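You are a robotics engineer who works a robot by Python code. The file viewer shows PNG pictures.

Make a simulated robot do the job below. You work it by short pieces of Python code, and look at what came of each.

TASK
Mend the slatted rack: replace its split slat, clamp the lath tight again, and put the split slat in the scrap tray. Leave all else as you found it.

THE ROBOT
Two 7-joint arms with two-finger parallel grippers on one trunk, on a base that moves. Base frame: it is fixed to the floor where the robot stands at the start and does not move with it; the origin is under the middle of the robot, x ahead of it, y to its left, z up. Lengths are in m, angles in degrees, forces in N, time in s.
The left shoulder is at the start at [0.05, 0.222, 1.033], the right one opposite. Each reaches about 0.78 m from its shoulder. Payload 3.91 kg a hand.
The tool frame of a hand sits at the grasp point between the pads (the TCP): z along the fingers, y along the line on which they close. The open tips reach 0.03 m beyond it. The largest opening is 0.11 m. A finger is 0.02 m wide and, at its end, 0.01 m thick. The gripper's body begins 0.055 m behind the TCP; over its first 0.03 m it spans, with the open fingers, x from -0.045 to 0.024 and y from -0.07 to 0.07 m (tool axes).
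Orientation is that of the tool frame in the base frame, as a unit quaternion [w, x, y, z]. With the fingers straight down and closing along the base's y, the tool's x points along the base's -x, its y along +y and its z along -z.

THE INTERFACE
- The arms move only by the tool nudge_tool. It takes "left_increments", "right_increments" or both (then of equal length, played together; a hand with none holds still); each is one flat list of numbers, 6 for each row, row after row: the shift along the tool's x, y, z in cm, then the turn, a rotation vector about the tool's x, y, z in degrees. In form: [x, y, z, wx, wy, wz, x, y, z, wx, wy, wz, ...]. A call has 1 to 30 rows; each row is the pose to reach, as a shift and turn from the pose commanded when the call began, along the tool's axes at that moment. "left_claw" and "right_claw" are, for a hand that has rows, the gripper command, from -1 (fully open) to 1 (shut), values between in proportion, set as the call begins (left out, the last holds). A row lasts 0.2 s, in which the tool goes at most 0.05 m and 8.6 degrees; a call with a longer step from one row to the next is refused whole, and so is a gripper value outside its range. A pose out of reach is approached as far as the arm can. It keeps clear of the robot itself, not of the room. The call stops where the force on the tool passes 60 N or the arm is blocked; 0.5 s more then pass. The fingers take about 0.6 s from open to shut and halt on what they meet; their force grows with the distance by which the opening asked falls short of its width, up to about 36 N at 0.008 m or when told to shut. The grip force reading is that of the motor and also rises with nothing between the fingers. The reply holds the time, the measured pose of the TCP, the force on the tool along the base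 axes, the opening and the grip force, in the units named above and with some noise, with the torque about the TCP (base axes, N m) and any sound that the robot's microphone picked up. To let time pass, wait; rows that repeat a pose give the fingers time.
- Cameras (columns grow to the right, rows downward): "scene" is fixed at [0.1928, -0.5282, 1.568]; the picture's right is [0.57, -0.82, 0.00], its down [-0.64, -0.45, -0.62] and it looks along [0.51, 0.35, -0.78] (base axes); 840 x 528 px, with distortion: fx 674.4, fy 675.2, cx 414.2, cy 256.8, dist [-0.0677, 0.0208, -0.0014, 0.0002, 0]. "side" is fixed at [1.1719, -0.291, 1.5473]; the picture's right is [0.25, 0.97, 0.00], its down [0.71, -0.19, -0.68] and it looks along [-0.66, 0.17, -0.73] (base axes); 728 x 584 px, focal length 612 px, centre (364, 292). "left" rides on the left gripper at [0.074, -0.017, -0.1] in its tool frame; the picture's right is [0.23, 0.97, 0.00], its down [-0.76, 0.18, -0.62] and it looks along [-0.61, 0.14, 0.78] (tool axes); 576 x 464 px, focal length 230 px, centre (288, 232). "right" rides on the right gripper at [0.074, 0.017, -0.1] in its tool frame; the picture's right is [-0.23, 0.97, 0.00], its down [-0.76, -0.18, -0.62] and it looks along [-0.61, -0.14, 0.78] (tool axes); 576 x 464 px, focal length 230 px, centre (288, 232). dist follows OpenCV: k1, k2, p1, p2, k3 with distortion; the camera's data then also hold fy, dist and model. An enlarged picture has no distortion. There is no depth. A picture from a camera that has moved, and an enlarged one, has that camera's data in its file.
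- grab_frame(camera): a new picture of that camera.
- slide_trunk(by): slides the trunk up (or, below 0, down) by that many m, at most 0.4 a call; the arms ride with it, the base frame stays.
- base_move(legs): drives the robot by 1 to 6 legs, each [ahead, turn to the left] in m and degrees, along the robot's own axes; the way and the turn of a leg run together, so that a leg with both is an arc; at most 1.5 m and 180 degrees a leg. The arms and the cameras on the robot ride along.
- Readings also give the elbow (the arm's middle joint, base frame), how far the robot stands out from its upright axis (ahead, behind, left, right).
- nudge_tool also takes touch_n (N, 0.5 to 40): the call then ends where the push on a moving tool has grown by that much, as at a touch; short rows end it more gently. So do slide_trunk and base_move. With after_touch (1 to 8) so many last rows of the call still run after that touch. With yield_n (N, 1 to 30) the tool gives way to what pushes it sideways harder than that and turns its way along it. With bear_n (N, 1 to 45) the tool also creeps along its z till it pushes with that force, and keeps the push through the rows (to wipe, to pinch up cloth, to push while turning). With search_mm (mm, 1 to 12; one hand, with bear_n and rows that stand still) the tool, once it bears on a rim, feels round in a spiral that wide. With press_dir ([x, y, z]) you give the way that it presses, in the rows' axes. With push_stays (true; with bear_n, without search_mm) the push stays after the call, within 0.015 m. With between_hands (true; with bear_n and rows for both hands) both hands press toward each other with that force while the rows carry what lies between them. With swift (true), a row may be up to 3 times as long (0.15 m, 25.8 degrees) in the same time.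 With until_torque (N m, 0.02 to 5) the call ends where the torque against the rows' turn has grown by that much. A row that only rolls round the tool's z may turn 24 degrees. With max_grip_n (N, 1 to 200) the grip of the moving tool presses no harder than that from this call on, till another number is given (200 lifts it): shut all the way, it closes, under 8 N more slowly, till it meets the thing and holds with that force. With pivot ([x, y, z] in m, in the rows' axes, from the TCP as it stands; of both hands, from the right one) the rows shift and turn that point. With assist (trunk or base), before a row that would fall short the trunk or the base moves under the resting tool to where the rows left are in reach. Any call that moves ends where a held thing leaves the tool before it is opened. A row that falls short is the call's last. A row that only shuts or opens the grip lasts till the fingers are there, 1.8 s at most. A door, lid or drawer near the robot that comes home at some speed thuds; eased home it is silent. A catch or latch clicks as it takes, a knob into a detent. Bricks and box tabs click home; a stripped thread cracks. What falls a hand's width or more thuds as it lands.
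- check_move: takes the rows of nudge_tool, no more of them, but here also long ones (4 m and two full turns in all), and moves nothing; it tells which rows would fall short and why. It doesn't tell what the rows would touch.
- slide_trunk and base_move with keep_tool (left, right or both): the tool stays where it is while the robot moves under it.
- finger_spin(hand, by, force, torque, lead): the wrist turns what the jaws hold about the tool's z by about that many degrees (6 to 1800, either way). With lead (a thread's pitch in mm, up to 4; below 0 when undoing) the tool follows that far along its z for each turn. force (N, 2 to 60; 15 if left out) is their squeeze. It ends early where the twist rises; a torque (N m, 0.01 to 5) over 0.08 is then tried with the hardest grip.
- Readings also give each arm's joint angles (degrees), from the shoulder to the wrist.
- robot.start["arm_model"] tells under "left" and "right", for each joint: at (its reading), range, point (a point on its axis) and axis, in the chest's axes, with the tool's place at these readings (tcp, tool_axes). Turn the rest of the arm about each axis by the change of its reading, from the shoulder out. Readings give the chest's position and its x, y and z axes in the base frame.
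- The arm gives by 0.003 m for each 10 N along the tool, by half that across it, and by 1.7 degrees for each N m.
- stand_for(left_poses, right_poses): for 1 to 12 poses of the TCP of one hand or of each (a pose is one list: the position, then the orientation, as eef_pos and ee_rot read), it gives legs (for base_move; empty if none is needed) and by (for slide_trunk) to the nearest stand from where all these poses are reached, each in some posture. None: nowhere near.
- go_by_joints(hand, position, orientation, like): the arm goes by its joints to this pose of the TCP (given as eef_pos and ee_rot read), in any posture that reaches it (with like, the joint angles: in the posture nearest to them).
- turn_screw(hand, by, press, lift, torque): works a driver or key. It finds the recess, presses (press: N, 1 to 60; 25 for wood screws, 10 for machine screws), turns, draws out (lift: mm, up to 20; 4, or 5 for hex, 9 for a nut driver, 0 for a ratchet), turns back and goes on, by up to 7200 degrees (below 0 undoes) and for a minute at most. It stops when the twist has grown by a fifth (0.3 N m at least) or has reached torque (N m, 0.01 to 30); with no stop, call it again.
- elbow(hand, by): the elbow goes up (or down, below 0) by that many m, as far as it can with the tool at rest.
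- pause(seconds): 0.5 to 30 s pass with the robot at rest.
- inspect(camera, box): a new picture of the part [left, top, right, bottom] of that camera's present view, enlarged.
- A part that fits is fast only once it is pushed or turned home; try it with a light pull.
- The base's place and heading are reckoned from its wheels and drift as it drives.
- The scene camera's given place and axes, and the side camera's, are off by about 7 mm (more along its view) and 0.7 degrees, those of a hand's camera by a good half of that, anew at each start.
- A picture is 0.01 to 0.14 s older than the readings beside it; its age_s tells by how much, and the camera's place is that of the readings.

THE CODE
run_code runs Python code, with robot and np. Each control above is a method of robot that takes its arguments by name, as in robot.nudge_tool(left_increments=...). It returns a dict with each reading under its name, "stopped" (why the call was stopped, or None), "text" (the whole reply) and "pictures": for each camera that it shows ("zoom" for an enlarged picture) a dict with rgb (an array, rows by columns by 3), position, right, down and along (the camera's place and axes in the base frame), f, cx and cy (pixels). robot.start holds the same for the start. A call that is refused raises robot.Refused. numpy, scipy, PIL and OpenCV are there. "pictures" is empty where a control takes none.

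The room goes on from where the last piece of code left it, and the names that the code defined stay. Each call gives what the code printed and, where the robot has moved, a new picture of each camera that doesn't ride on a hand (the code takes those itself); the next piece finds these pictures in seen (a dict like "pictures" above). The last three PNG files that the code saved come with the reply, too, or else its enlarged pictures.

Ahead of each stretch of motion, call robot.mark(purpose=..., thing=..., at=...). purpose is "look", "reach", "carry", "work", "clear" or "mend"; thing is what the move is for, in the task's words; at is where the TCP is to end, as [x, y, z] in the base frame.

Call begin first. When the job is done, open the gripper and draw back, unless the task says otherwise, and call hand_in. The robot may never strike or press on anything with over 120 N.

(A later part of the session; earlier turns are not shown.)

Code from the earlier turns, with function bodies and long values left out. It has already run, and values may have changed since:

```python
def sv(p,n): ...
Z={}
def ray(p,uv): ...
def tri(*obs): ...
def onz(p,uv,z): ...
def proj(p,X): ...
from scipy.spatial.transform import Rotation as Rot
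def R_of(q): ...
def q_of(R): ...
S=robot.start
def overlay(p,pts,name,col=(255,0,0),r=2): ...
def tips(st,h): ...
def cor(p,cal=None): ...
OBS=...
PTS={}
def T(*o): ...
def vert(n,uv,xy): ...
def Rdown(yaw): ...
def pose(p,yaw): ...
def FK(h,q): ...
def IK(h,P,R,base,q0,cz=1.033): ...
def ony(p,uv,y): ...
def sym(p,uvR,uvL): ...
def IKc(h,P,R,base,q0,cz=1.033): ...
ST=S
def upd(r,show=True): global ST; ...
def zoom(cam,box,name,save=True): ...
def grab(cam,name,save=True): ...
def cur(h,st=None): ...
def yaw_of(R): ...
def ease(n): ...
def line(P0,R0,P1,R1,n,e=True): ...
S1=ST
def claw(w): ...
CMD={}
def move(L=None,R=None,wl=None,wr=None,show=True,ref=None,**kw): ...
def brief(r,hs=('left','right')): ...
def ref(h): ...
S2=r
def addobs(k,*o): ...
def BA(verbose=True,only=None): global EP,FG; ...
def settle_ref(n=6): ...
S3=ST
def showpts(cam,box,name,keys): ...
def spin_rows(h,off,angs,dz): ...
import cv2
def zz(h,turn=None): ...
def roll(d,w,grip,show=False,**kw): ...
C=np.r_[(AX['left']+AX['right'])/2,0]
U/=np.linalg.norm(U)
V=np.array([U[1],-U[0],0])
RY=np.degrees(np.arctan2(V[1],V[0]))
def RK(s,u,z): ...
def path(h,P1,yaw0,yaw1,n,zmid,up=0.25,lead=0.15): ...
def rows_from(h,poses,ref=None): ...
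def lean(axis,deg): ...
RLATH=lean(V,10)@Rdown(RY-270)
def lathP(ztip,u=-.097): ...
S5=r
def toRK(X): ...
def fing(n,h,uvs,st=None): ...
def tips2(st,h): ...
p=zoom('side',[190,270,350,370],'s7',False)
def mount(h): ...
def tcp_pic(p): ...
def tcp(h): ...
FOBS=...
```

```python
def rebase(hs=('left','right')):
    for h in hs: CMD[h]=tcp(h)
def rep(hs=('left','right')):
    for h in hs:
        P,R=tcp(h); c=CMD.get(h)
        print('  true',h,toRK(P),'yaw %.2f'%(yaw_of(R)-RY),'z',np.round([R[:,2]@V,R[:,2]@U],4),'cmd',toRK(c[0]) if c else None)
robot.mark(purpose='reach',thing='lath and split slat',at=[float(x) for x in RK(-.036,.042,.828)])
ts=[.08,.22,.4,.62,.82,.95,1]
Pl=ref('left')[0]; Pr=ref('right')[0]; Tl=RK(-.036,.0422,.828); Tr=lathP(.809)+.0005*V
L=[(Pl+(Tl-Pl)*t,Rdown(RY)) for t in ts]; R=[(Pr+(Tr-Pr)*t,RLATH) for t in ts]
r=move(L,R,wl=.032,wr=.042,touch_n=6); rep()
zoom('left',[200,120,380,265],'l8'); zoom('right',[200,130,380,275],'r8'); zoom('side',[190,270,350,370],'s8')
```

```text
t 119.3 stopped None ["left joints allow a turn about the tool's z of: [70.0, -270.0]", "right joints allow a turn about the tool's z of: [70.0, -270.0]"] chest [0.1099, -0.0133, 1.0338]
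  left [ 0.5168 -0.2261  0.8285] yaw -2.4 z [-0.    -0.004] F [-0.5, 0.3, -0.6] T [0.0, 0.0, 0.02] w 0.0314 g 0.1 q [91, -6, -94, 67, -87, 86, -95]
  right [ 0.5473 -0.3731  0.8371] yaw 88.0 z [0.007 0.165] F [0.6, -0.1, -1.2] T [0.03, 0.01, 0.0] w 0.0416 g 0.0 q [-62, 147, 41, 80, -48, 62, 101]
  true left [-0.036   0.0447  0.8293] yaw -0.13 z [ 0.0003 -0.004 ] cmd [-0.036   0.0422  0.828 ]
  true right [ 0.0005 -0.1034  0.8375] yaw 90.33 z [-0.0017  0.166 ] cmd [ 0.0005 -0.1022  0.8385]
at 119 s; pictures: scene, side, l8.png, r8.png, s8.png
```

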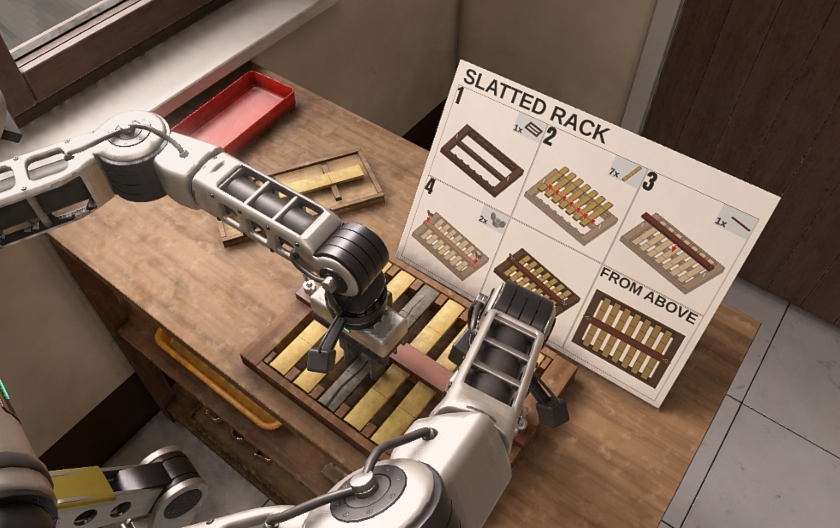

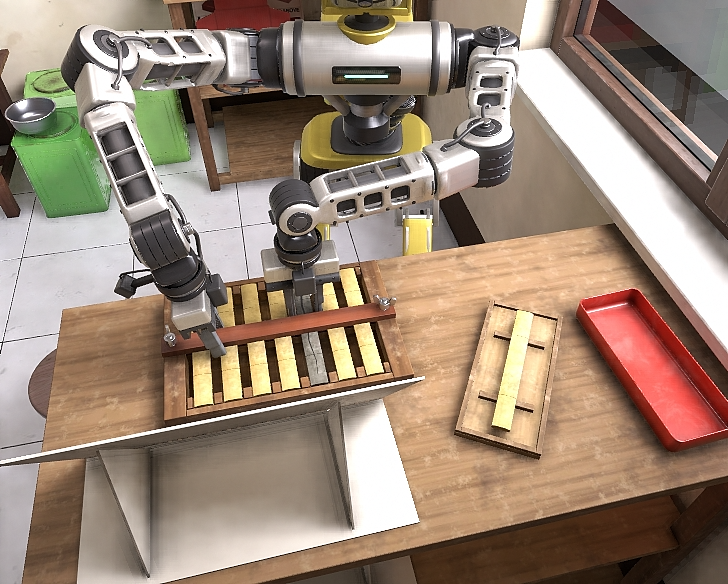

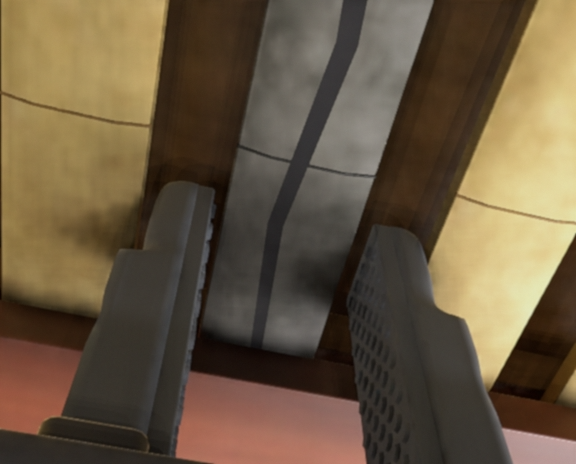

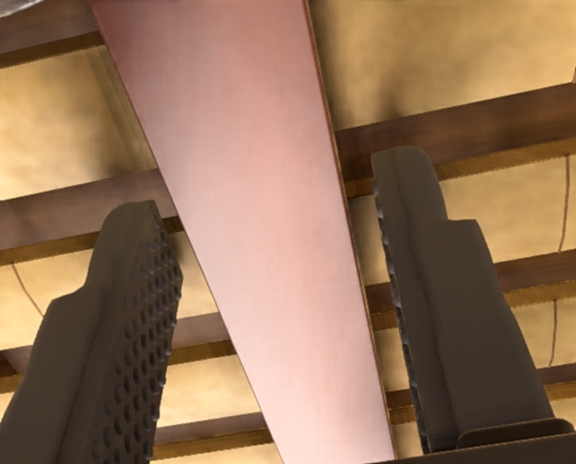

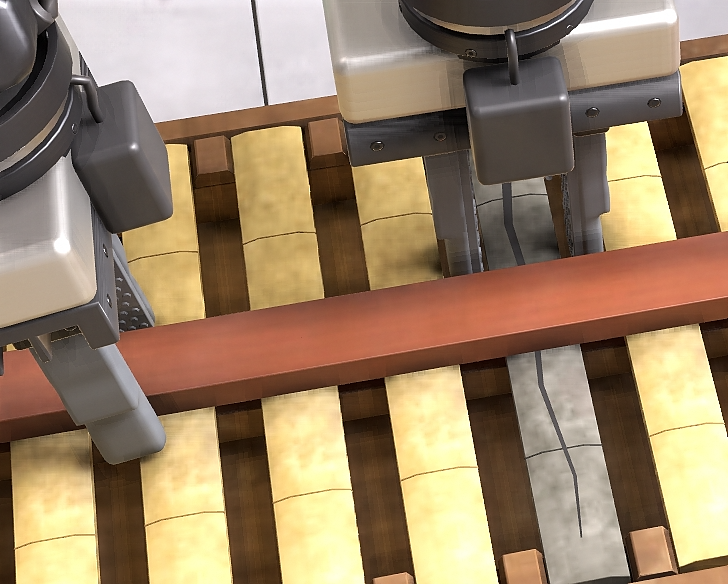

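```python
def nom(n,pose=None):
    p=dict(Z[n]); h=p['cam']; P,R=pose or CMD[h]; o,M=mount(h)
    p['position']=P+R@o; p['right'],p['down'],p['along']=(R@M).T
    return cor(p)
def fing(n,uvs):
    p=nom(n,(np.zeros(3),np.eye(3))); return np.array([onz(p,uv,.0307) for uv in uvs])
print(fing('l8',[(215,190),(374,225),(347,302)]),fing('r8',[(153,199),(183,279),(371,153)]))
p=nom('l8')
for a,b in [((238,146),(375,177)),((204,333),(316,358))]:
    A=toRK(onz(p,a,.8045)); B=toRK(onz(p,b,.8045)); print('slat',A,B,(A+B)/2,B-A)
print('nb',[toRK(onz(p,uv,.8045)) for uv in [(1,93),(150,126),(458,196)]])
p=nom('r8')
for uv in [(91,2),(180,220),(283,462),(303,2),(347,220),(394,458)]: print('lath R',toRK(onz(p,uv,.8175)))
```

```text
[[ 0.0096 -0.0167  0.0307]
 [ 0.0095  0.0165  0.0307]
 [-0.0101  0.0166  0.0307]] [[ 0.0097 -0.0219  0.0307]
 [-0.0102 -0.0219  0.0307]
 [ 0.01    0.0216  0.0307]]
slat [-0.0586  0.0279  0.8045] [-0.0586  0.054   0.8045] [-0.0586  0.041   0.8045] [-0.     0.026  0.   ]
slat [-0.0154  0.029   0.8045] [-0.0144  0.0545  0.8045] [-0.0149  0.0417  0.8045] [0.001  0.0254 0.    ]
nb [array([-0.0584, -0.0139,  0.8045]), array([-0.0586,  0.012 ,  0.8045]), array([-0.0586,  0.0705,  0.8045])]
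lath R [ 0.0149 -0.1502  0.8175]
lath R [ 0.0155 -0.1086  0.8175]
lath R [ 0.0155 -0.0195  0.8175]
lath R [-0.0145 -0.1432  0.8175]
lath R [-0.0146 -0.1009  0.8175]
lath R [-0.0144 -0.0131  0.8175]
at 119 s; pictures: none, as the robot has not moved
```

```python
robot.mark(purpose='work',thing='lath',at=[float(x) for x in lathP(.8215)])
Tl=RK(-.036,.0415,.828); Tr=lathP(.809)+.0004*V
r=move([(Tl,Rdown(RY))]*4,[(Tr,RLATH)]*4,wl=.019,wr=0)
if np.linalg.norm(r['right_ft_force'])<6:
    r=move(None,line(Tr,RLATH,Tr+[0,0,.0125],RLATH,5)+[(Tr+[0,0,.0125],RLATH)],touch_n=4)
zoom('side',[140,270,420,400],'s9'); zoom('side',[355,275,415,330],'s9L'); zoom('side',[145,315,205,365],'s9R')
```

```text
t 120.5 stopped None ["left joints allow a turn about the tool's z of: [70.0, -270.0]", "right joints allow a turn about the tool's z of: [70.0, -270.0]"] chest [0.1099, -0.0132, 1.0338]
  left [ 0.5176 -0.2268  0.829 ] yaw -2.4 z [-0.004  0.   ] F [0.0, -0.6, 0.2] T [-0.02, 0.01, 0.01] w 0.0249 g 21.8 q [91, -6, -94, 66, -87, 86, -95]
  right [ 0.5475 -0.373   0.8372] yaw 88.0 z [0.01  0.173] F [0.5, 0.9, 2.2] T [0.03, 0.03, 0.0] w 0.0292 g 36.3 q [-62, 146, 41, 80, -48, 62, 101]
t 121.9 stopped None ["right joints allow a turn about the tool's z of: [70.0, -270.0]"] chest [0.1099, -0.0132, 1.0338]
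  right [ 0.547  -0.3719  0.8512] yaw 88.0 z [0.007 0.165] F [-0.9, 1.0, -1.2] T [-0.15, 0.01, 0.02] w 0.0292 g 35.9 q [-61, 147, 41, 80, -48, 64, 101]
at 122 s; pictures: scene, side, s9.png, s9L.png, s9R.png
```

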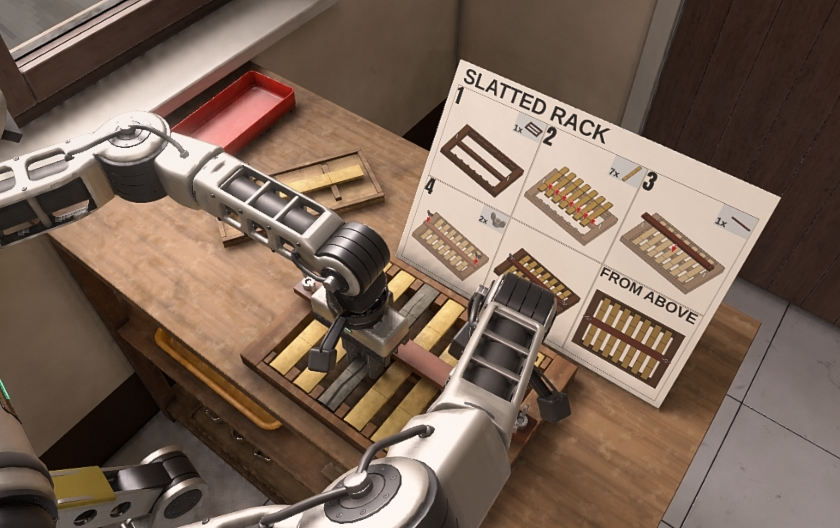

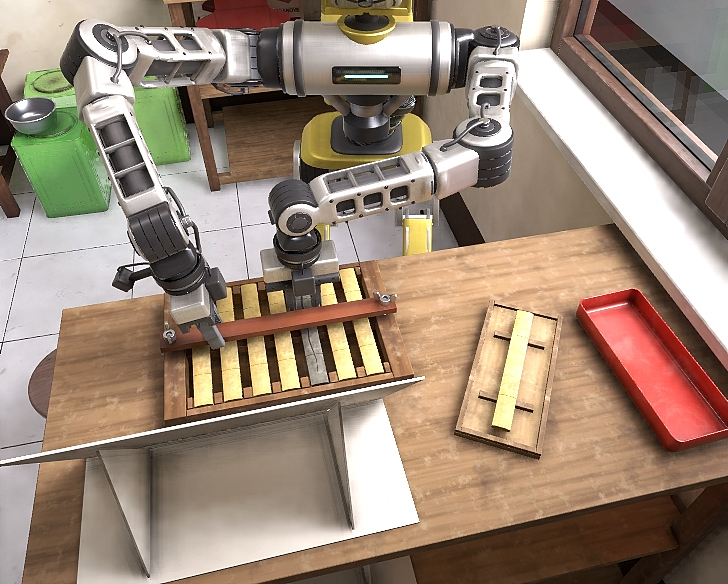

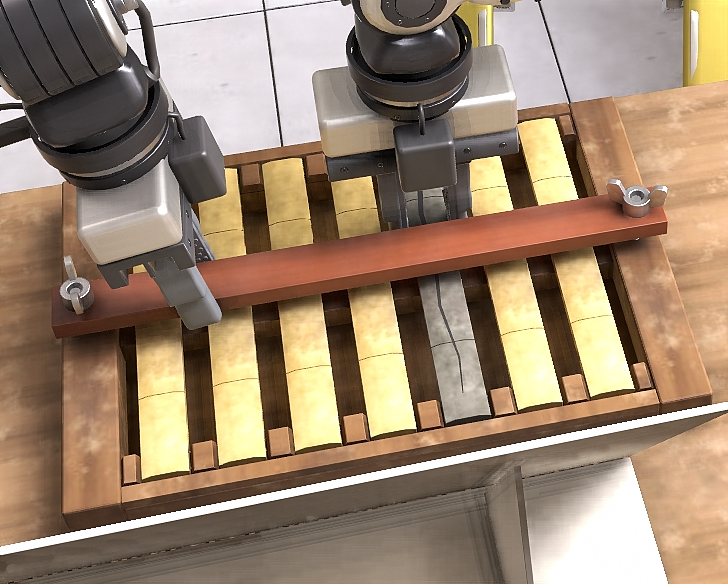

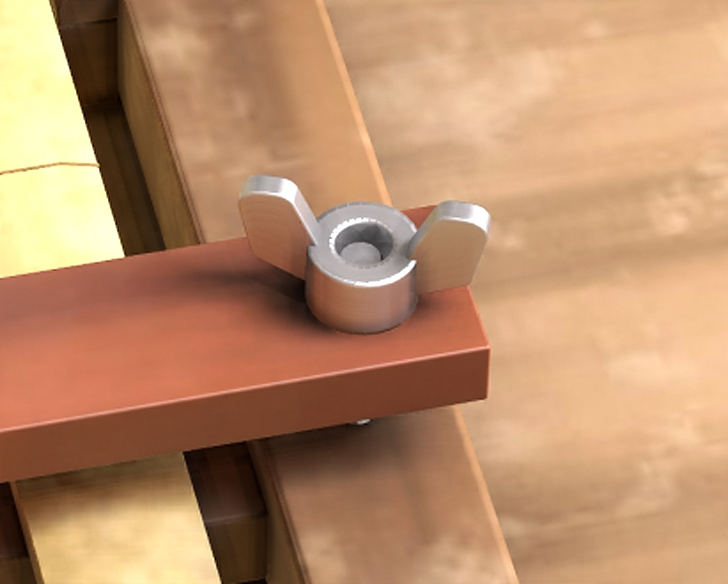

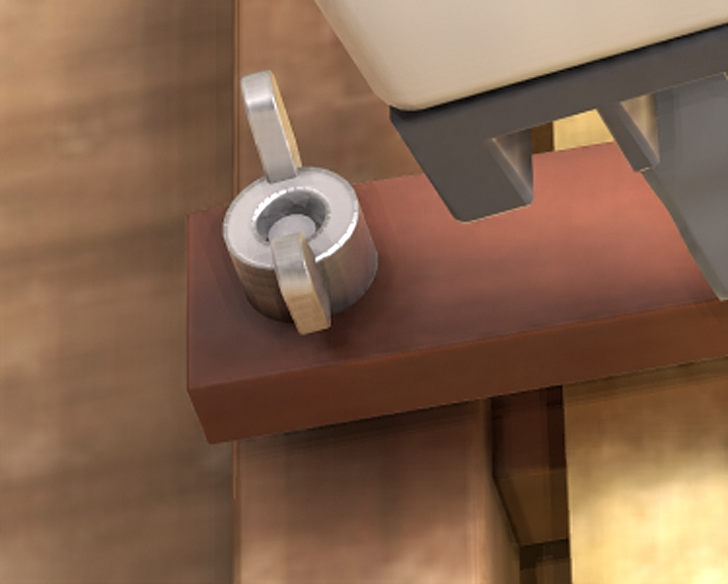

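```python
zl=vert('s9L',(489,347),PTS['lathLf']); zr=vert('s9R',(188,391),PTS['lathRf'])
print(zl-PTS['lathLf'],zr-PTS['lathRf'])
print(vert('sL',(473,373),PTS['lathLf'])-PTS['lathLf'],vert('sR',(235,419),PTS['lathRf'])-PTS['lathRf'])
zoom('left',[150,0,430,225],'l9')
p=nom('l9')
```

```text
[0.0001 0.0002 0.0136] [-0.0001  0.0003  0.011 ]
[-0.0001 -0.0002 -0.    ] [-0.0001  0.0002 -0.0002]
at 122 s; pictures: l9.png
```

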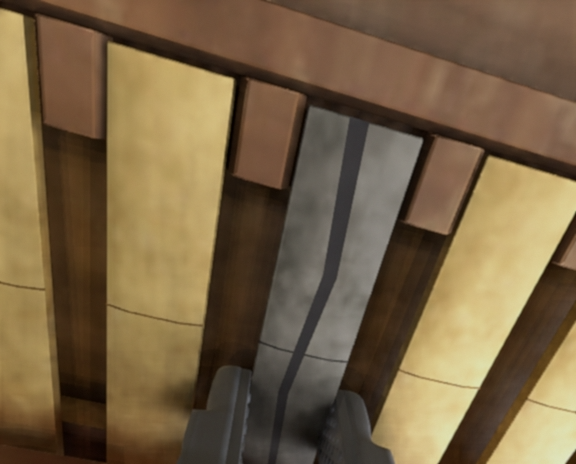

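```python
p=nom('l9')
REFSLAT=[toRK(onz(p,uv,.8045)) for uv in [(310,106),(422,138),(259,342),(350,361)]]; print(np.array(REFSLAT))
print('spacers',np.array([toRK(onz(p,uv,.8035)) for uv in [(304,94),(283,188),(436,136),(411,222)]]))
G=CMD['left'][0].copy()
robot.mark(purpose='carry',thing='split slat',at=[float(x) for x in G+[0,0,.0093]-.14*V])
ps=[G+[0,0,z] for z in(.003,.0065,.0093)]+[G+[0,0,.0093]-V*s for s in np.linspace(0,.14,15)[1:]]
r=move([(P,Rdown(RY)) for P in ps],None,touch_n=3); brief(r,['right'])
zoom('side',[150,200,420,416],'s10'); zoom('left',[150,0,430,290],'l10')
```

```text
[[-0.1124  0.0283  0.8045]
 [-0.1128  0.0538  0.8045]
 [-0.0584  0.0282  0.8045]
 [-0.0589  0.055   0.8045]]
spacers [[-0.114   0.0266  0.8035]
 [-0.0963  0.0262  0.8035]
 [-0.1138  0.0569  0.8035]
 [-0.0966  0.0583  0.8035]]
t 128.5 stopped None ["left joints allow a turn about the tool's z of: [100.0, -240.0]"] chest [0.1099, -0.0133, 1.0338]
  left [ 0.3771 -0.2213  0.8371] yaw -2.5 z [-0.002 -0.002] F [-0.2, -0.4, -1.1] T [0.02, -0.02, 0.0] w 0.0249 g 21.5 q [93, -9, -94, 91, -87, 86, -68]
t 128.5 stopped None ["left joints allow a turn about the tool's z of: [100.0, -240.0]"] chest [0.1099, -0.0133, 1.0338]
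  right [ 0.547  -0.3721  0.8508] yaw 88.0 z [0.007 0.165] F [-0.1, -0.1, -1.5] T [-0.1, 0.03, -0.01] w 0.0292 g 36.6 q [-61, 147, 41, 80, -48, 64, 101]
at 128 s; pictures: scene, side, s10.png, l10.png
```

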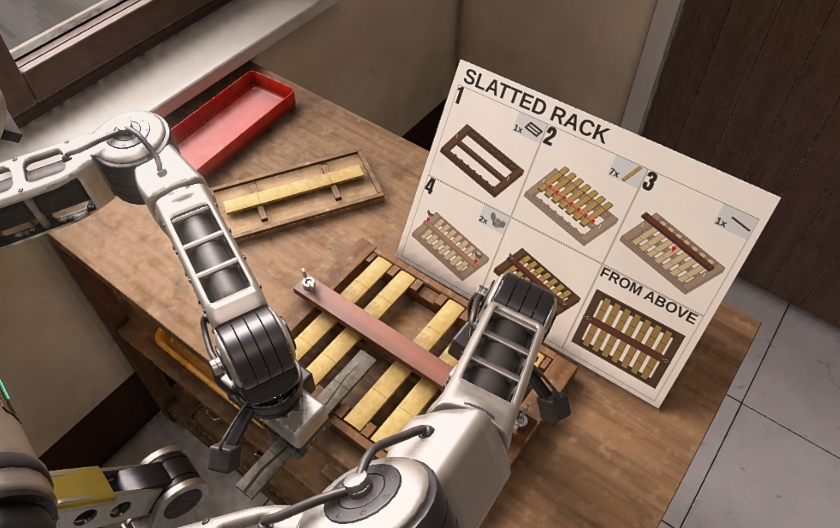

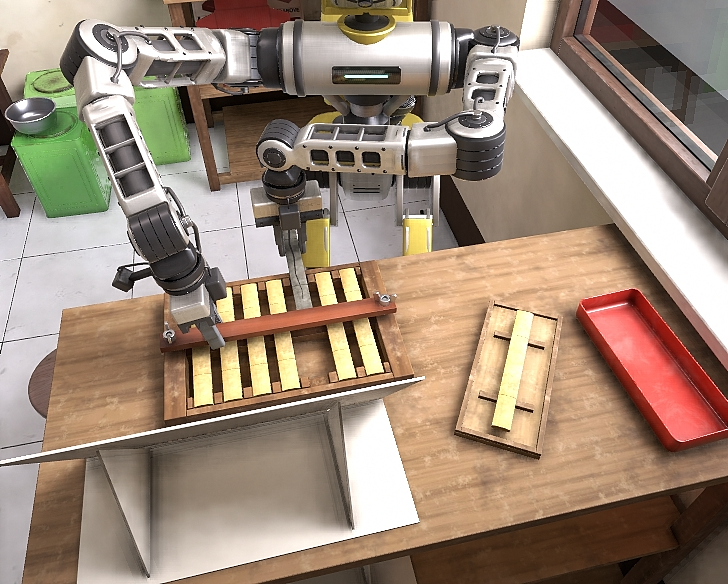

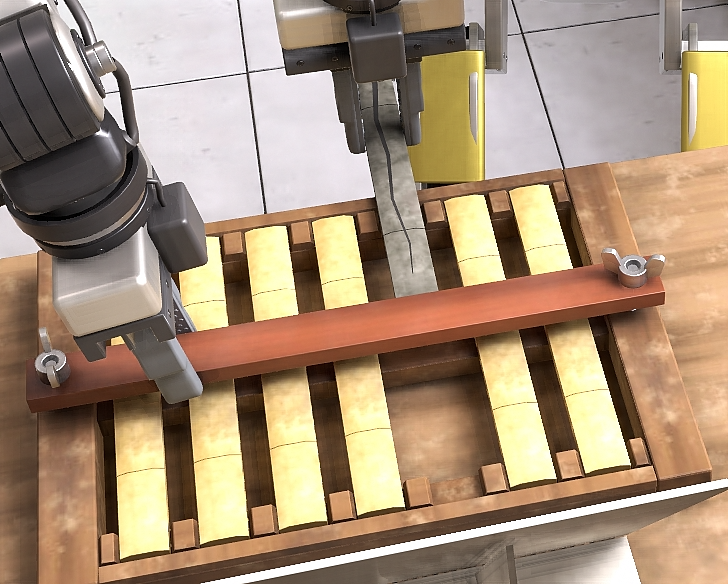

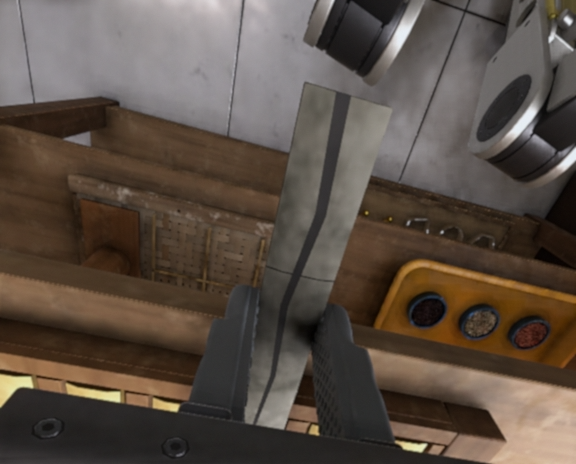

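```python
zoom('scene',[310,325,410,395],'c10'); OUT=CMD['left'][0].copy()
def bez(pts,n,e=True):
    pts=[np.array(p,float) for p in pts]; ts=np.linspace(0,1,200); from math import comb
    B=np.array([sum(comb(len(pts)-1,i)*t**i*(1-t)**(len(pts)-1-i)*p for i,p in enumerate(pts)) for t in ts])
    s=np.r_[0,np.cumsum(np.linalg.norm(np.diff(B,axis=0),axis=1))]; t=np.arange(1,n+1)/n
    f=(0.25*t+0.75*(3*t**2-2*t**3)) if e else t
    return [np.array([np.interp(x*s[-1],s,B[:,k]) for k in range(3)]) for x in f]
TMP=np.array([.512,-.028,.81])
P0=CMD['left'][0]
ps=bez([P0,P0+[-.01,0,.07],[.38,-.03,.91],[.512,-.028,.92],TMP+[0,0,.012]],13)
print(np.array(ps).round(3))
robot.mark(purpose='carry',thing='split slat',at=[float(x) for x in TMP])
r=move([(P,Rdown(RY)) for P in ps],None)
r=move([(TMP+[0,0,z],Rdown(RY)) for z in(.007,.003,.001,-.001,-.003)],None,touch_n=2)
zoom('side',[370,240,500,344],'s11'); zoom('left',[150,0,430,290],'l11')
```

```text
[[ 0.375 -0.22   0.847]
 [ 0.374 -0.21   0.862]
 [ 0.376 -0.192  0.877]
 [ 0.381 -0.166  0.888]
 [ 0.391 -0.137  0.896]
 [ 0.406 -0.107  0.901]
 [ 0.426 -0.079  0.902]
 [ 0.45  -0.055  0.898]
 [ 0.475 -0.039  0.887]
 [ 0.496 -0.031  0.87 ]
 [ 0.507 -0.028  0.85 ]
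 [ 0.511 -0.028  0.832]
 [ 0.512 -0.028  0.822]]
t 131.5 stopped None ["left joints allow a turn about the tool's z of: [80.0, -260.0]"] chest [0.11, -0.0133, 1.0338]
  left [ 0.5109 -0.029   0.8226] yaw -2.4 z [-0.002 -0.002] F [-0.9, 0.4, -0.8] T [0.0, 0.0, 0.0] w 0.0249 g 21.3 q [88, 33, -92, 110, -92, 88, -90]
t 133.1 stopped stopped in row 5 (left hand): the force on the tool changed by as much as was asked; the commanded pose now lies on the row's line, as far along as the tool got ["left joints allow a turn about the tool's z of: [80.0, -260.0]", "stopped in row 5 (left hand): the force on the tool changed by as much as was asked; the commanded pose now lies on the row's line, as far along as the tool got"] chest [0.1087, -0.0141, 1.0378]
  left [ 0.5109 -0.0297  0.8102] yaw -2.4 z [0. 0.] F [-0.9, 0.1, 0.9] T [0.01, 0.0, -0.01] w 0.0249 g 22.4 q [87, 33, -94, 110, -94, 86, -90]
at 133 s; pictures: scene, side, c10.png, s11.png, l11.png
```

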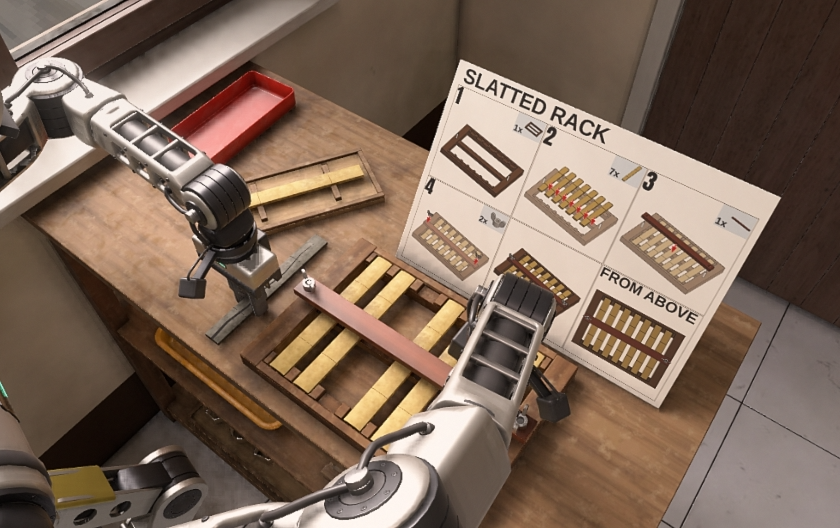

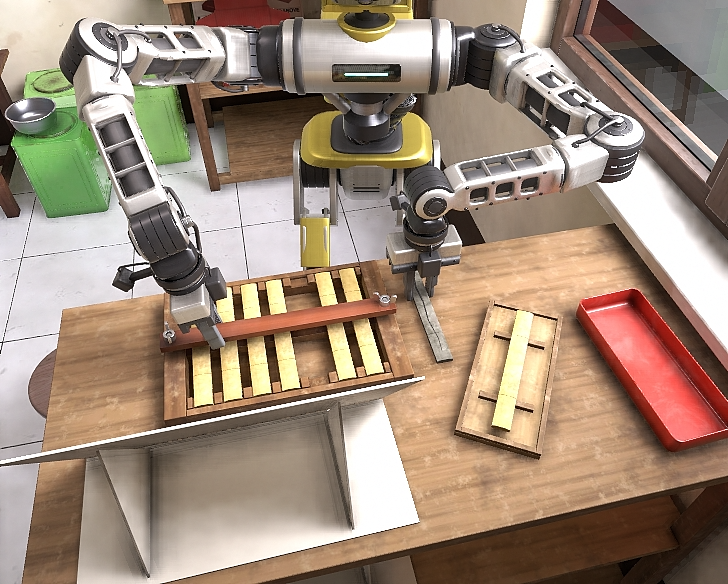

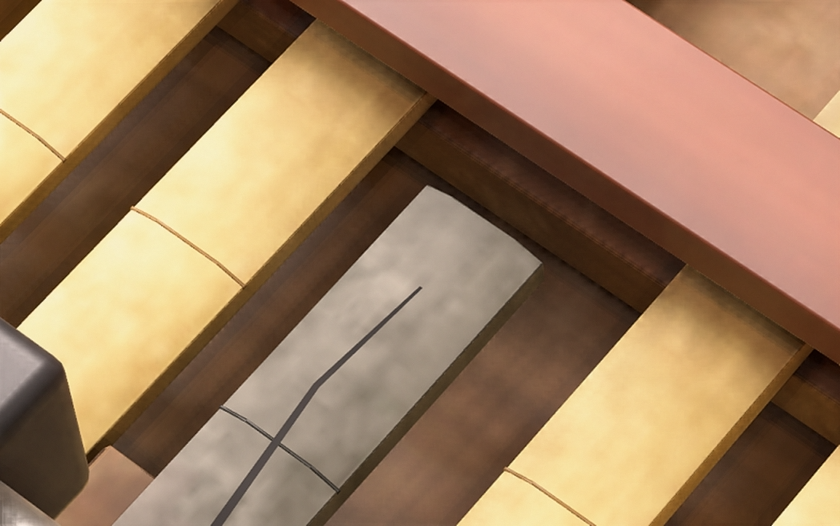

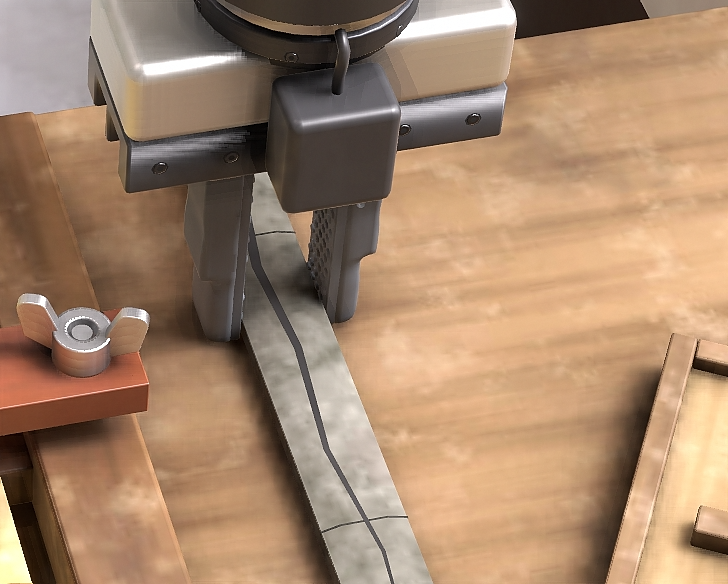

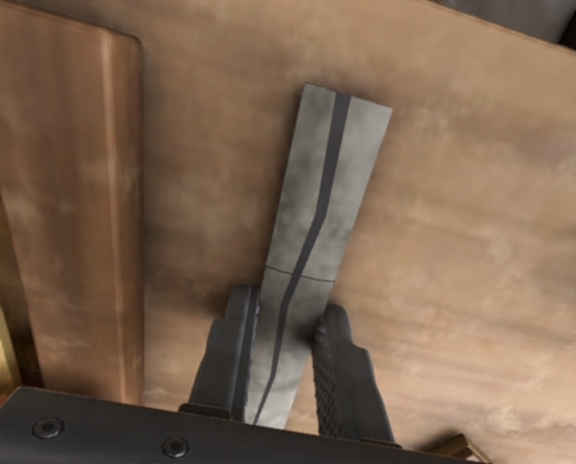

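```python
CMD['left']=(np.array([.512,-.028,.8092]),Rdown(RY))
nm=(PTS['newN-']+PTS['newN+'])/2; fm=(PTS['newF-']+PTS['newF+'])/2
ND=fm-nm; ND[2]=0; print(np.linalg.norm(ND)); ND/=np.linalg.norm(ND); NY=np.degrees(np.arctan2(ND[1],ND[0])); NG=(nm+fm)/2-.036*ND; NG[2]=.8265
print(NG,NY)
P0=CMD['left'][0]
ps=bez([P0,P0+[0,0,.07],NG+[0,0,.07],NG+[0,0,.022]],10)
L=[CMD['left']]+[(P,Rdown(RY+(NY-RY)*np.clip((k-1)/7.5,0,1))) for k,P in enumerate(ps)]
print(np.array(ps).round(3))
robot.mark(purpose='reach',thing='new slat',at=[float(x) for x in NG])
r=move(L,None,wl=.04); brief(r,['right'])
zoom('left',[150,0,430,290],'l12'); zoom('side',[440,290,580,440],'s12')
```

```text
0.22302661726733505
[0.674  0.0754 0.8265] -33.297537316822876
[[ 0.513 -0.027  0.82 ]
 [ 0.521 -0.022  0.836]
 [ 0.538 -0.012  0.852]
 [ 0.56   0.003  0.864]
 [ 0.586  0.019  0.872]
 [ 0.613  0.036  0.875]
 [ 0.637  0.052  0.875]
 [ 0.658  0.065  0.869]
 [ 0.671  0.074  0.858]
 [ 0.674  0.075  0.848]]
t 136.0 stopped None ["left joints allow a turn about the tool's z of: [10.0, -330.0]"] chest [0.1087, -0.0141, 1.0378]
  left [0.6734 0.0755 0.8472] yaw -33.1 z [0.001 0.002] F [0.8, -0.1, 1.5] T [-0.02, -0.02, 0.02] w 0.04 g 0.1 q [90, 41, -90, 81, -90, 90, -158]
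t 136.0 stopped None ["left joints allow a turn about the tool's z of: [10.0, -330.0]"] chest [0.1087, -0.0141, 1.0378]
  right [ 0.5474 -0.3721  0.8499] yaw 88.0 z [0.007 0.162] F [-1.1, -0.1, -1.1] T [-0.16, -0.04, -0.01] w 0.0292 g 36.2 q [-61, 147, 40, 80, -48, 63, 101]
at 136 s; pictures: scene, side, l12.png, s12.png
```

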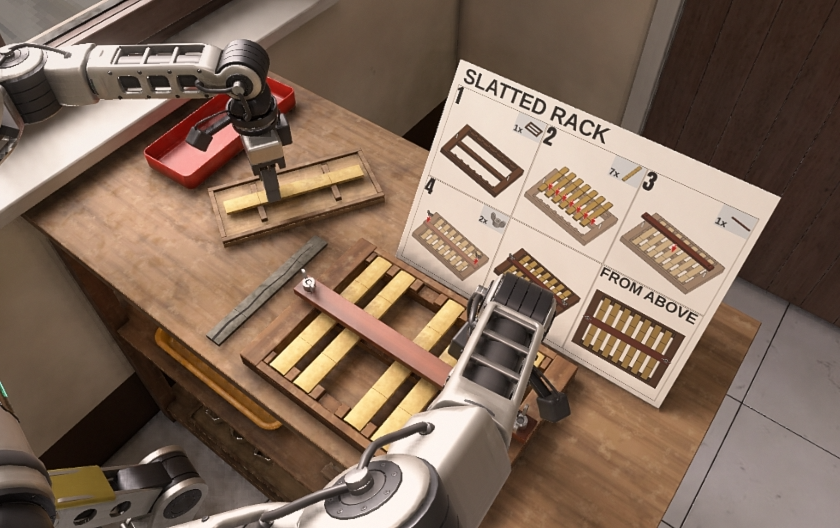

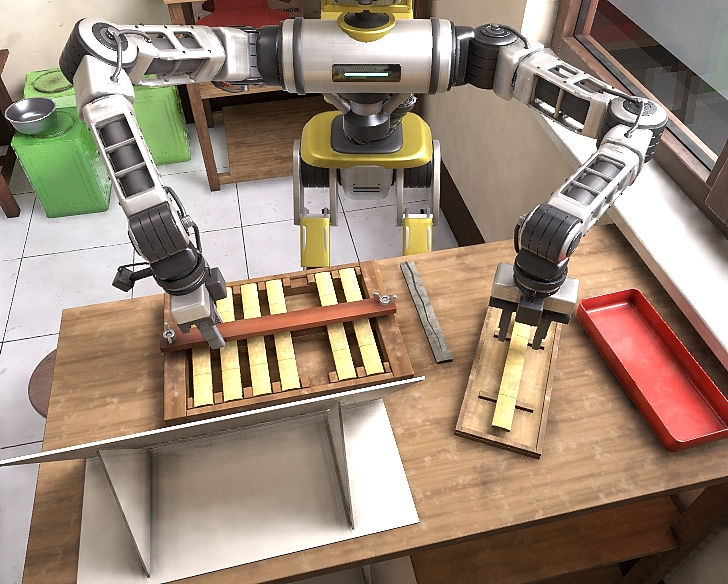

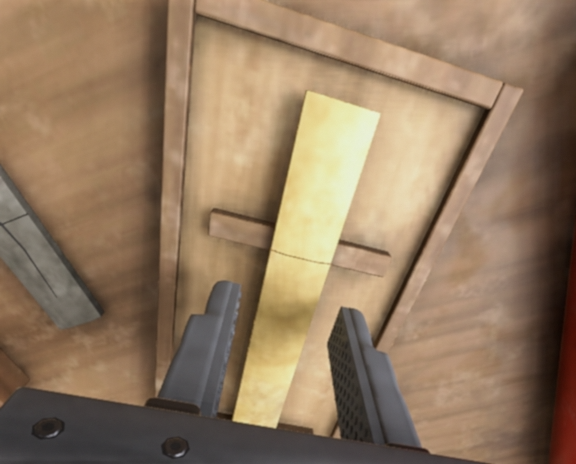

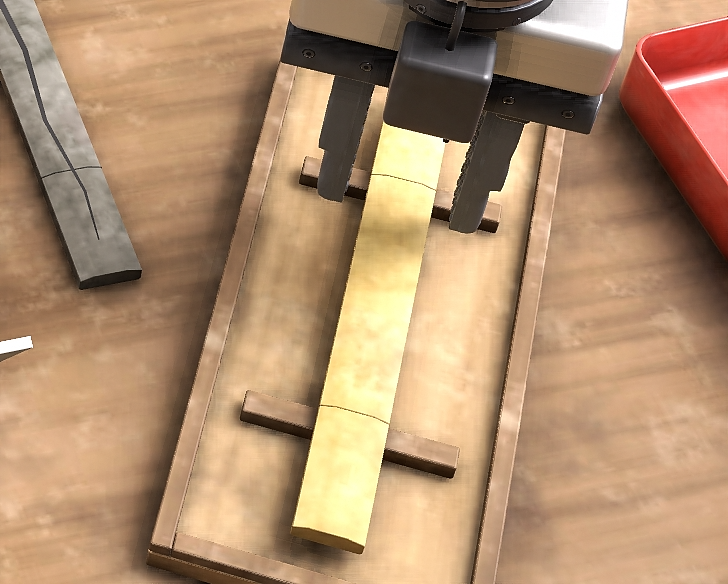

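```python
I=(np.zeros(3),np.eye(3))
def intool(n,uvs,z): 
    p=nom(n,I); return np.array([onz(p,uv,z) for uv in uvs])
print('split',intool('l11',[(305,83),(392,109),(266,266),(334,281)],.828-.8045))
for z in (.0445,.0457,.047):
    A=intool('l12',[(307,90),(380,113),(271,249),(331,264),(233,422),(277,428)],z); print(z,A[:,:2].round(4).tolist(),A[1,1]-A[0,1],A[0,0]-A[2,0])
# height of the hand over the slat, from the side camera
P,R=CMD['left']; 
for uv,sy in(((343,199),-1),((450,230),1)):
    X=P+R@np.array([-.0096,sy*.021,.0307]); print(proj(cor(Z['s12']),X),uv)
print(proj(cor(Z['s12']),PTS['newF-']),proj(cor(Z['s12']),PTS['newF+']))
```

```text
split [[ 0.0763 -0.0132  0.0235]
 [ 0.0764  0.0124  0.0235]
 [ 0.0225 -0.0131  0.0235]
 [ 0.0226  0.0127  0.0235]]
0.0445 [[0.0747, -0.0112], [0.0745, 0.0141], [0.0213, -0.0117], [0.0209, 0.0142], [-0.0837, -0.012], [-0.0827, 0.0141]] 0.02526491166097793 0.053444594771462045
0.0457 [[0.0747, -0.0112], [0.0745, 0.0143], [0.0209, -0.0116], [0.0205, 0.0145], [-0.085, -0.0119], [-0.084, 0.0144]] 0.025467803969278495 0.0538737867411343
0.047 [[0.0747, -0.0111], [0.0745, 0.0146], [0.0204, -0.0116], [0.02, 0.0148], [-0.0864, -0.0119], [-0.0854, 0.0146]] 0.025687603969937453 0.05433874470827924
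[342.8069 203.9596] (343, 199)
[451.2645 231.297 ] (450, 230)
[293.2977 526.907 ] [361.7333 545.6538]
at 136 s; pictures: none, as the robot has not moved
```

```python
P,R=CMD['left']; Tg=P+R@np.array([-.0017,.0017,.0222])
r=move(line(P,R,Tg,R,4),None)
r=move([CMD['left']],None,wl=.019)
zoom('left',[150,0,430,290],'l13')
```

```text
t 137.1 stopped None ["left joints allow a turn about the tool's z of: [10.0, -330.0]"] chest [0.1087, -0.0141, 1.0378]
  left [0.6753 0.0754 0.8268] yaw -33.0 z [0.001 0.004] F [0.6, -0.6, -1.3] T [0.02, 0.04, -0.01] w 0.04 g 0.0 q [88, 41, -90, 80, -92, 88, -158]
t 138.3 stopped None ["left joints allow a turn about the tool's z of: [10.0, -330.0]"] chest [0.1087, -0.0141, 1.0378]
  left [0.6758 0.0754 0.8265] yaw -33.0 z [-0.005 -0.003] F [0.5, -0.4, 0.1] T [-0.01, -0.02, 0.04] w 0.0253 g 21.5 q [87, 41, -90, 80, -91, 88, -159]
at 138 s; pictures: scene, side, l13.png
```

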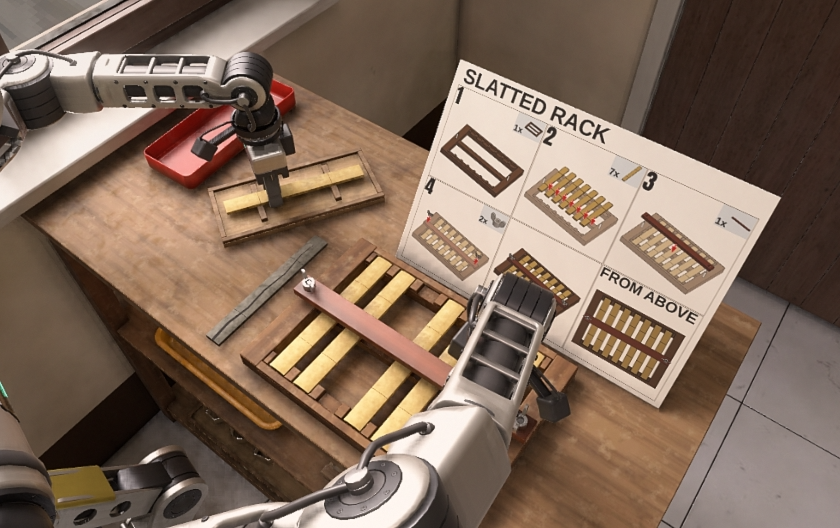

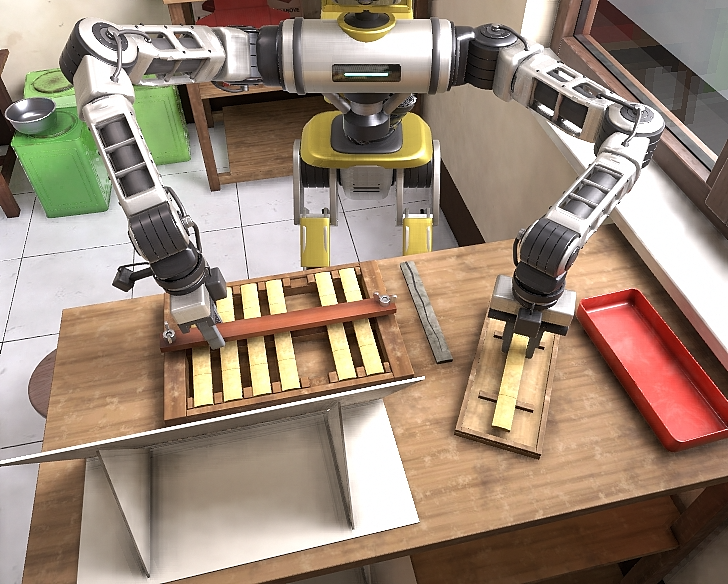

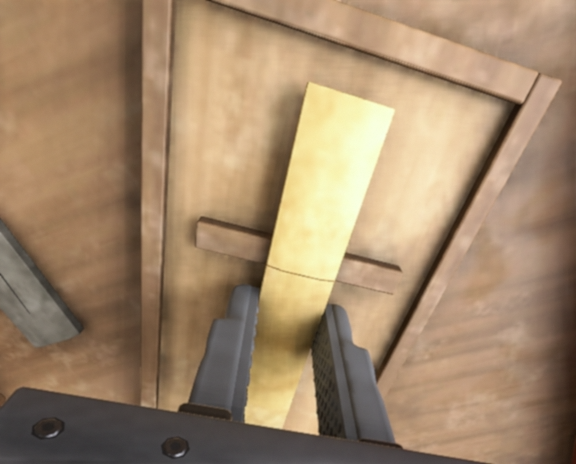

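```python
P0=CMD['left'][0]; E=OUT-.002*V+[0,0,.001]
ps=bez([P0,P0+[0,0,.10],[.47,.0,.92],E+[-.01,0,.09],E],16)
L=[(P,Rdown(NY+(RY-NY)*np.clip((k-1)/10,0,1))) for k,P in enumerate(ps)]
for P,R in L: print(P.round(3),(P+R@np.array([-.148,0,.03])).round(3))
print(robot.check_move(left_increments=rows_from('left',L,CMD['left']))['text'])
robot.mark(purpose='carry',thing='new slat',at=[float(x) for x in G])
r=move(L,None); brief(r,['right'])
zoom('scene',[310,325,410,395],'c14'); zoom('left',[150,0,430,290],'l14'); zoom('side',[150,200,420,416],'s14')
```

```text
[0.675 0.075 0.838] [ 0.799 -0.006  0.808]
[0.668 0.072 0.856] [ 0.792 -0.009  0.826]
[0.651 0.064 0.874] [ 0.779 -0.01   0.844]
[0.627 0.051 0.889] [ 0.758 -0.017  0.859]
[0.597 0.032 0.9  ] [ 0.733 -0.028  0.87 ]
[0.566 0.009 0.907] [ 0.704 -0.043  0.877]
[ 0.534 -0.017  0.911] [ 0.675 -0.062  0.881]
[ 0.502 -0.045  0.913] [ 0.645 -0.083  0.883]
[ 0.472 -0.076  0.912] [ 0.617 -0.106  0.882]
[ 0.445 -0.107  0.909] [ 0.591 -0.129  0.879]
[ 0.421 -0.138  0.904] [ 0.568 -0.152  0.874]
[ 0.401 -0.167  0.895] [ 0.549 -0.173  0.865]
[ 0.386 -0.192  0.883] [ 0.534 -0.198  0.853]
[ 0.377 -0.211  0.867] [ 0.525 -0.217  0.837]
[ 0.374 -0.22   0.85 ] [ 0.522 -0.226  0.82 ]
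[ 0.375 -0.221  0.838] [ 0.522 -0.227  0.808]
every row is in reach
t 142.0 stopped None ["left joints allow a turn about the tool's z of: [100.0, -240.0]"] chest [0.1093, -0.0131, 1.0378]
  left [ 0.3749 -0.2222  0.8395] yaw -2.3 z [-0.006 -0.004] F [0.2, -1.2, -0.1] T [0.01, 0.02, -0.01] w 0.0248 g 21.6 q [93, -9, -94, 91, -87, 85, -67]
t 142.0 stopped None ["left joints allow a turn about the tool's z of: [100.0, -240.0]"] chest [0.1093, -0.0131, 1.0378]
  right [ 0.5474 -0.372   0.8499] yaw 88.0 z [0.007 0.162] F [0.5, 0.1, -1.2] T [-0.1, 0.03, 0.0] w 0.0292 g 36.0 q [-61, 147, 40, 80, -48, 63, 101]
at 142 s; pictures: scene, side, c14.png, l14.png, s14.png
```

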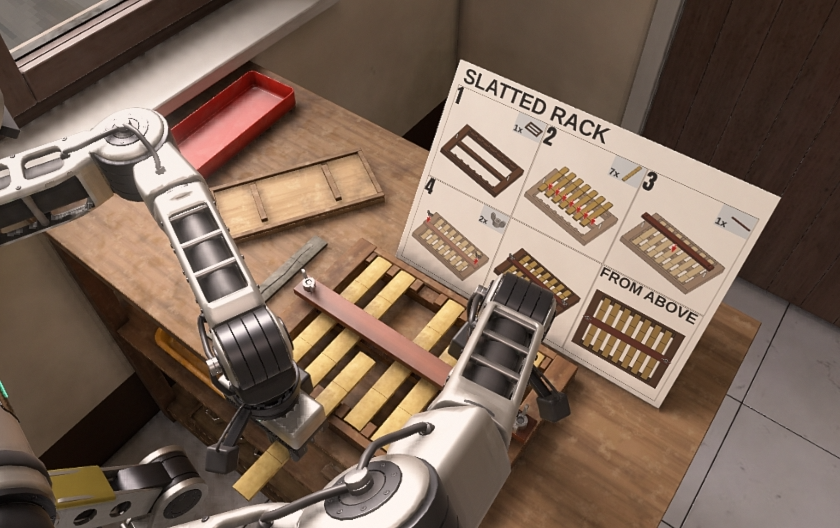

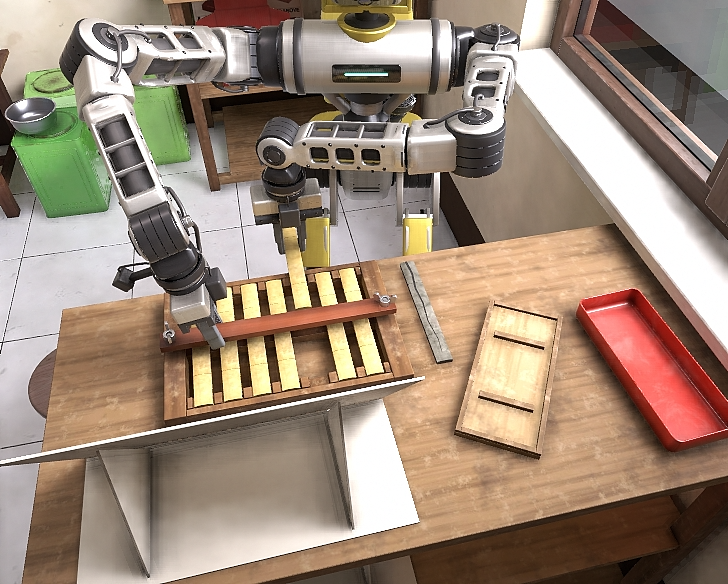

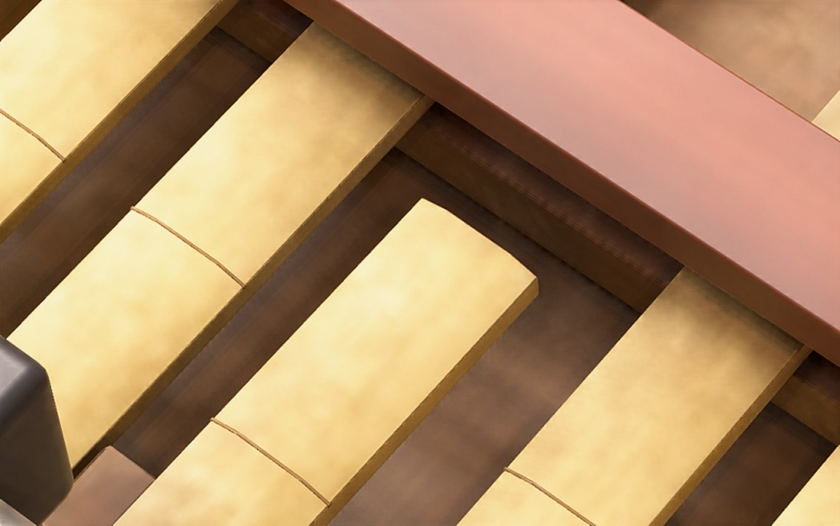

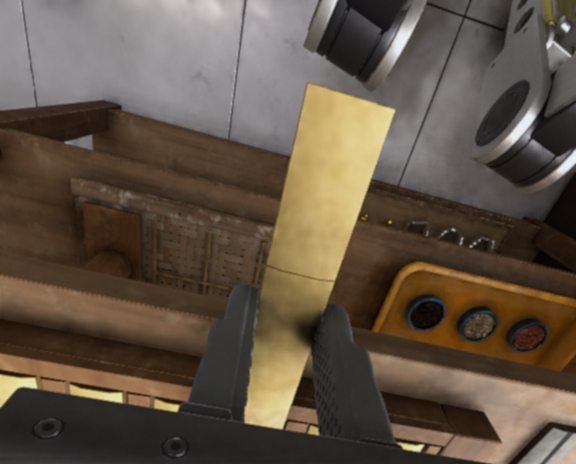

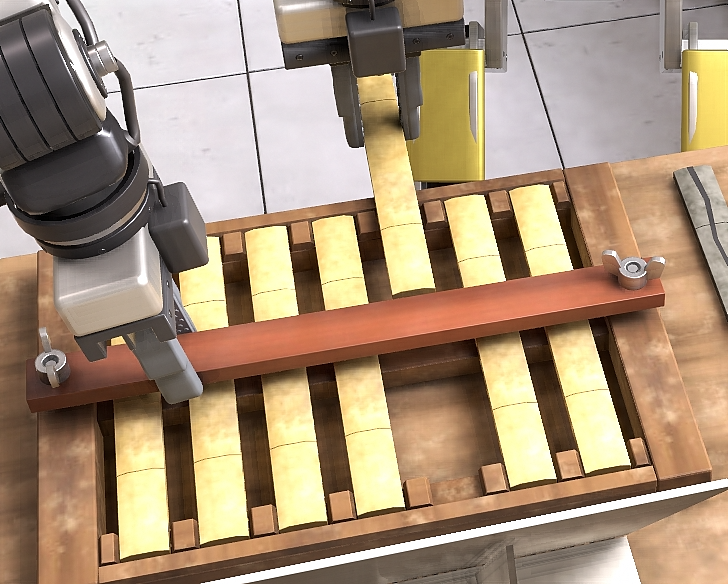

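```python
def shift(a,b,box):
    x0,y0,x1,y1=box
    def ed(n):
        g=cv2.GaussianBlur(Z[n]['rgb'].astype(np.float32).mean(2),(0,0),1); return np.hypot(cv2.Sobel(g,cv2.CV_32F,1,0),cv2.Sobel(g,cv2.CV_32F,0,1))
    A,B=ed(a),ed(b); m=16
    r=cv2.matchTemplate(B[y0-m:y1+m,x0-m:x1+m],A[y0:y1,x0:x1],cv2.TM_CCOEFF_NORMED); j,i=np.unravel_index(r.argmax(),r.shape); return i-m,j-m,round(float(r.max()),2)
for k,(c,s) in {'old+':((220,407),(425,227)),'old-':((339,492),(386,232))}.items(): print(k,toRK(T(('c10',*c),('s10',*s))[0]))
for k,(c,s) in {'new+':((211,420),(422,223)),'new-':((330,505),(383,228))}.items(): print(k,toRK(T(('c14',*c),('s14',*s))[0]))
print('new end',toRK(T(('c14',423,198),('s14',435,289))[0]),toRK(T(('c14',538,277),('s14',392,295))[0]))
zoom('side',[355,275,415,330],'s14L'); zoom('side',[145,315,205,365],'s14R',False)
print(shift('s9L','s14L',(440,310,520,420)),shift('s9R','s14R',(160,360,230,420)))
zoom('side',[270,245,330,320],'s14S')
```

```text
old+ [-0.0817  0.0532  0.8151]
old- [-0.0819  0.0281  0.8154]
new+ [-0.0847  0.0521  0.8161]
new- [-0.0849  0.0271  0.8163]
new end [-0.0303  0.0517  0.8149] [-0.0306  0.0259  0.8155]
(np.int64(-1), np.int64(7), 0.97) (np.int64(-1), np.int64(-2), 0.95)
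at 142 s; pictures: s14L.png, s14S.png
```

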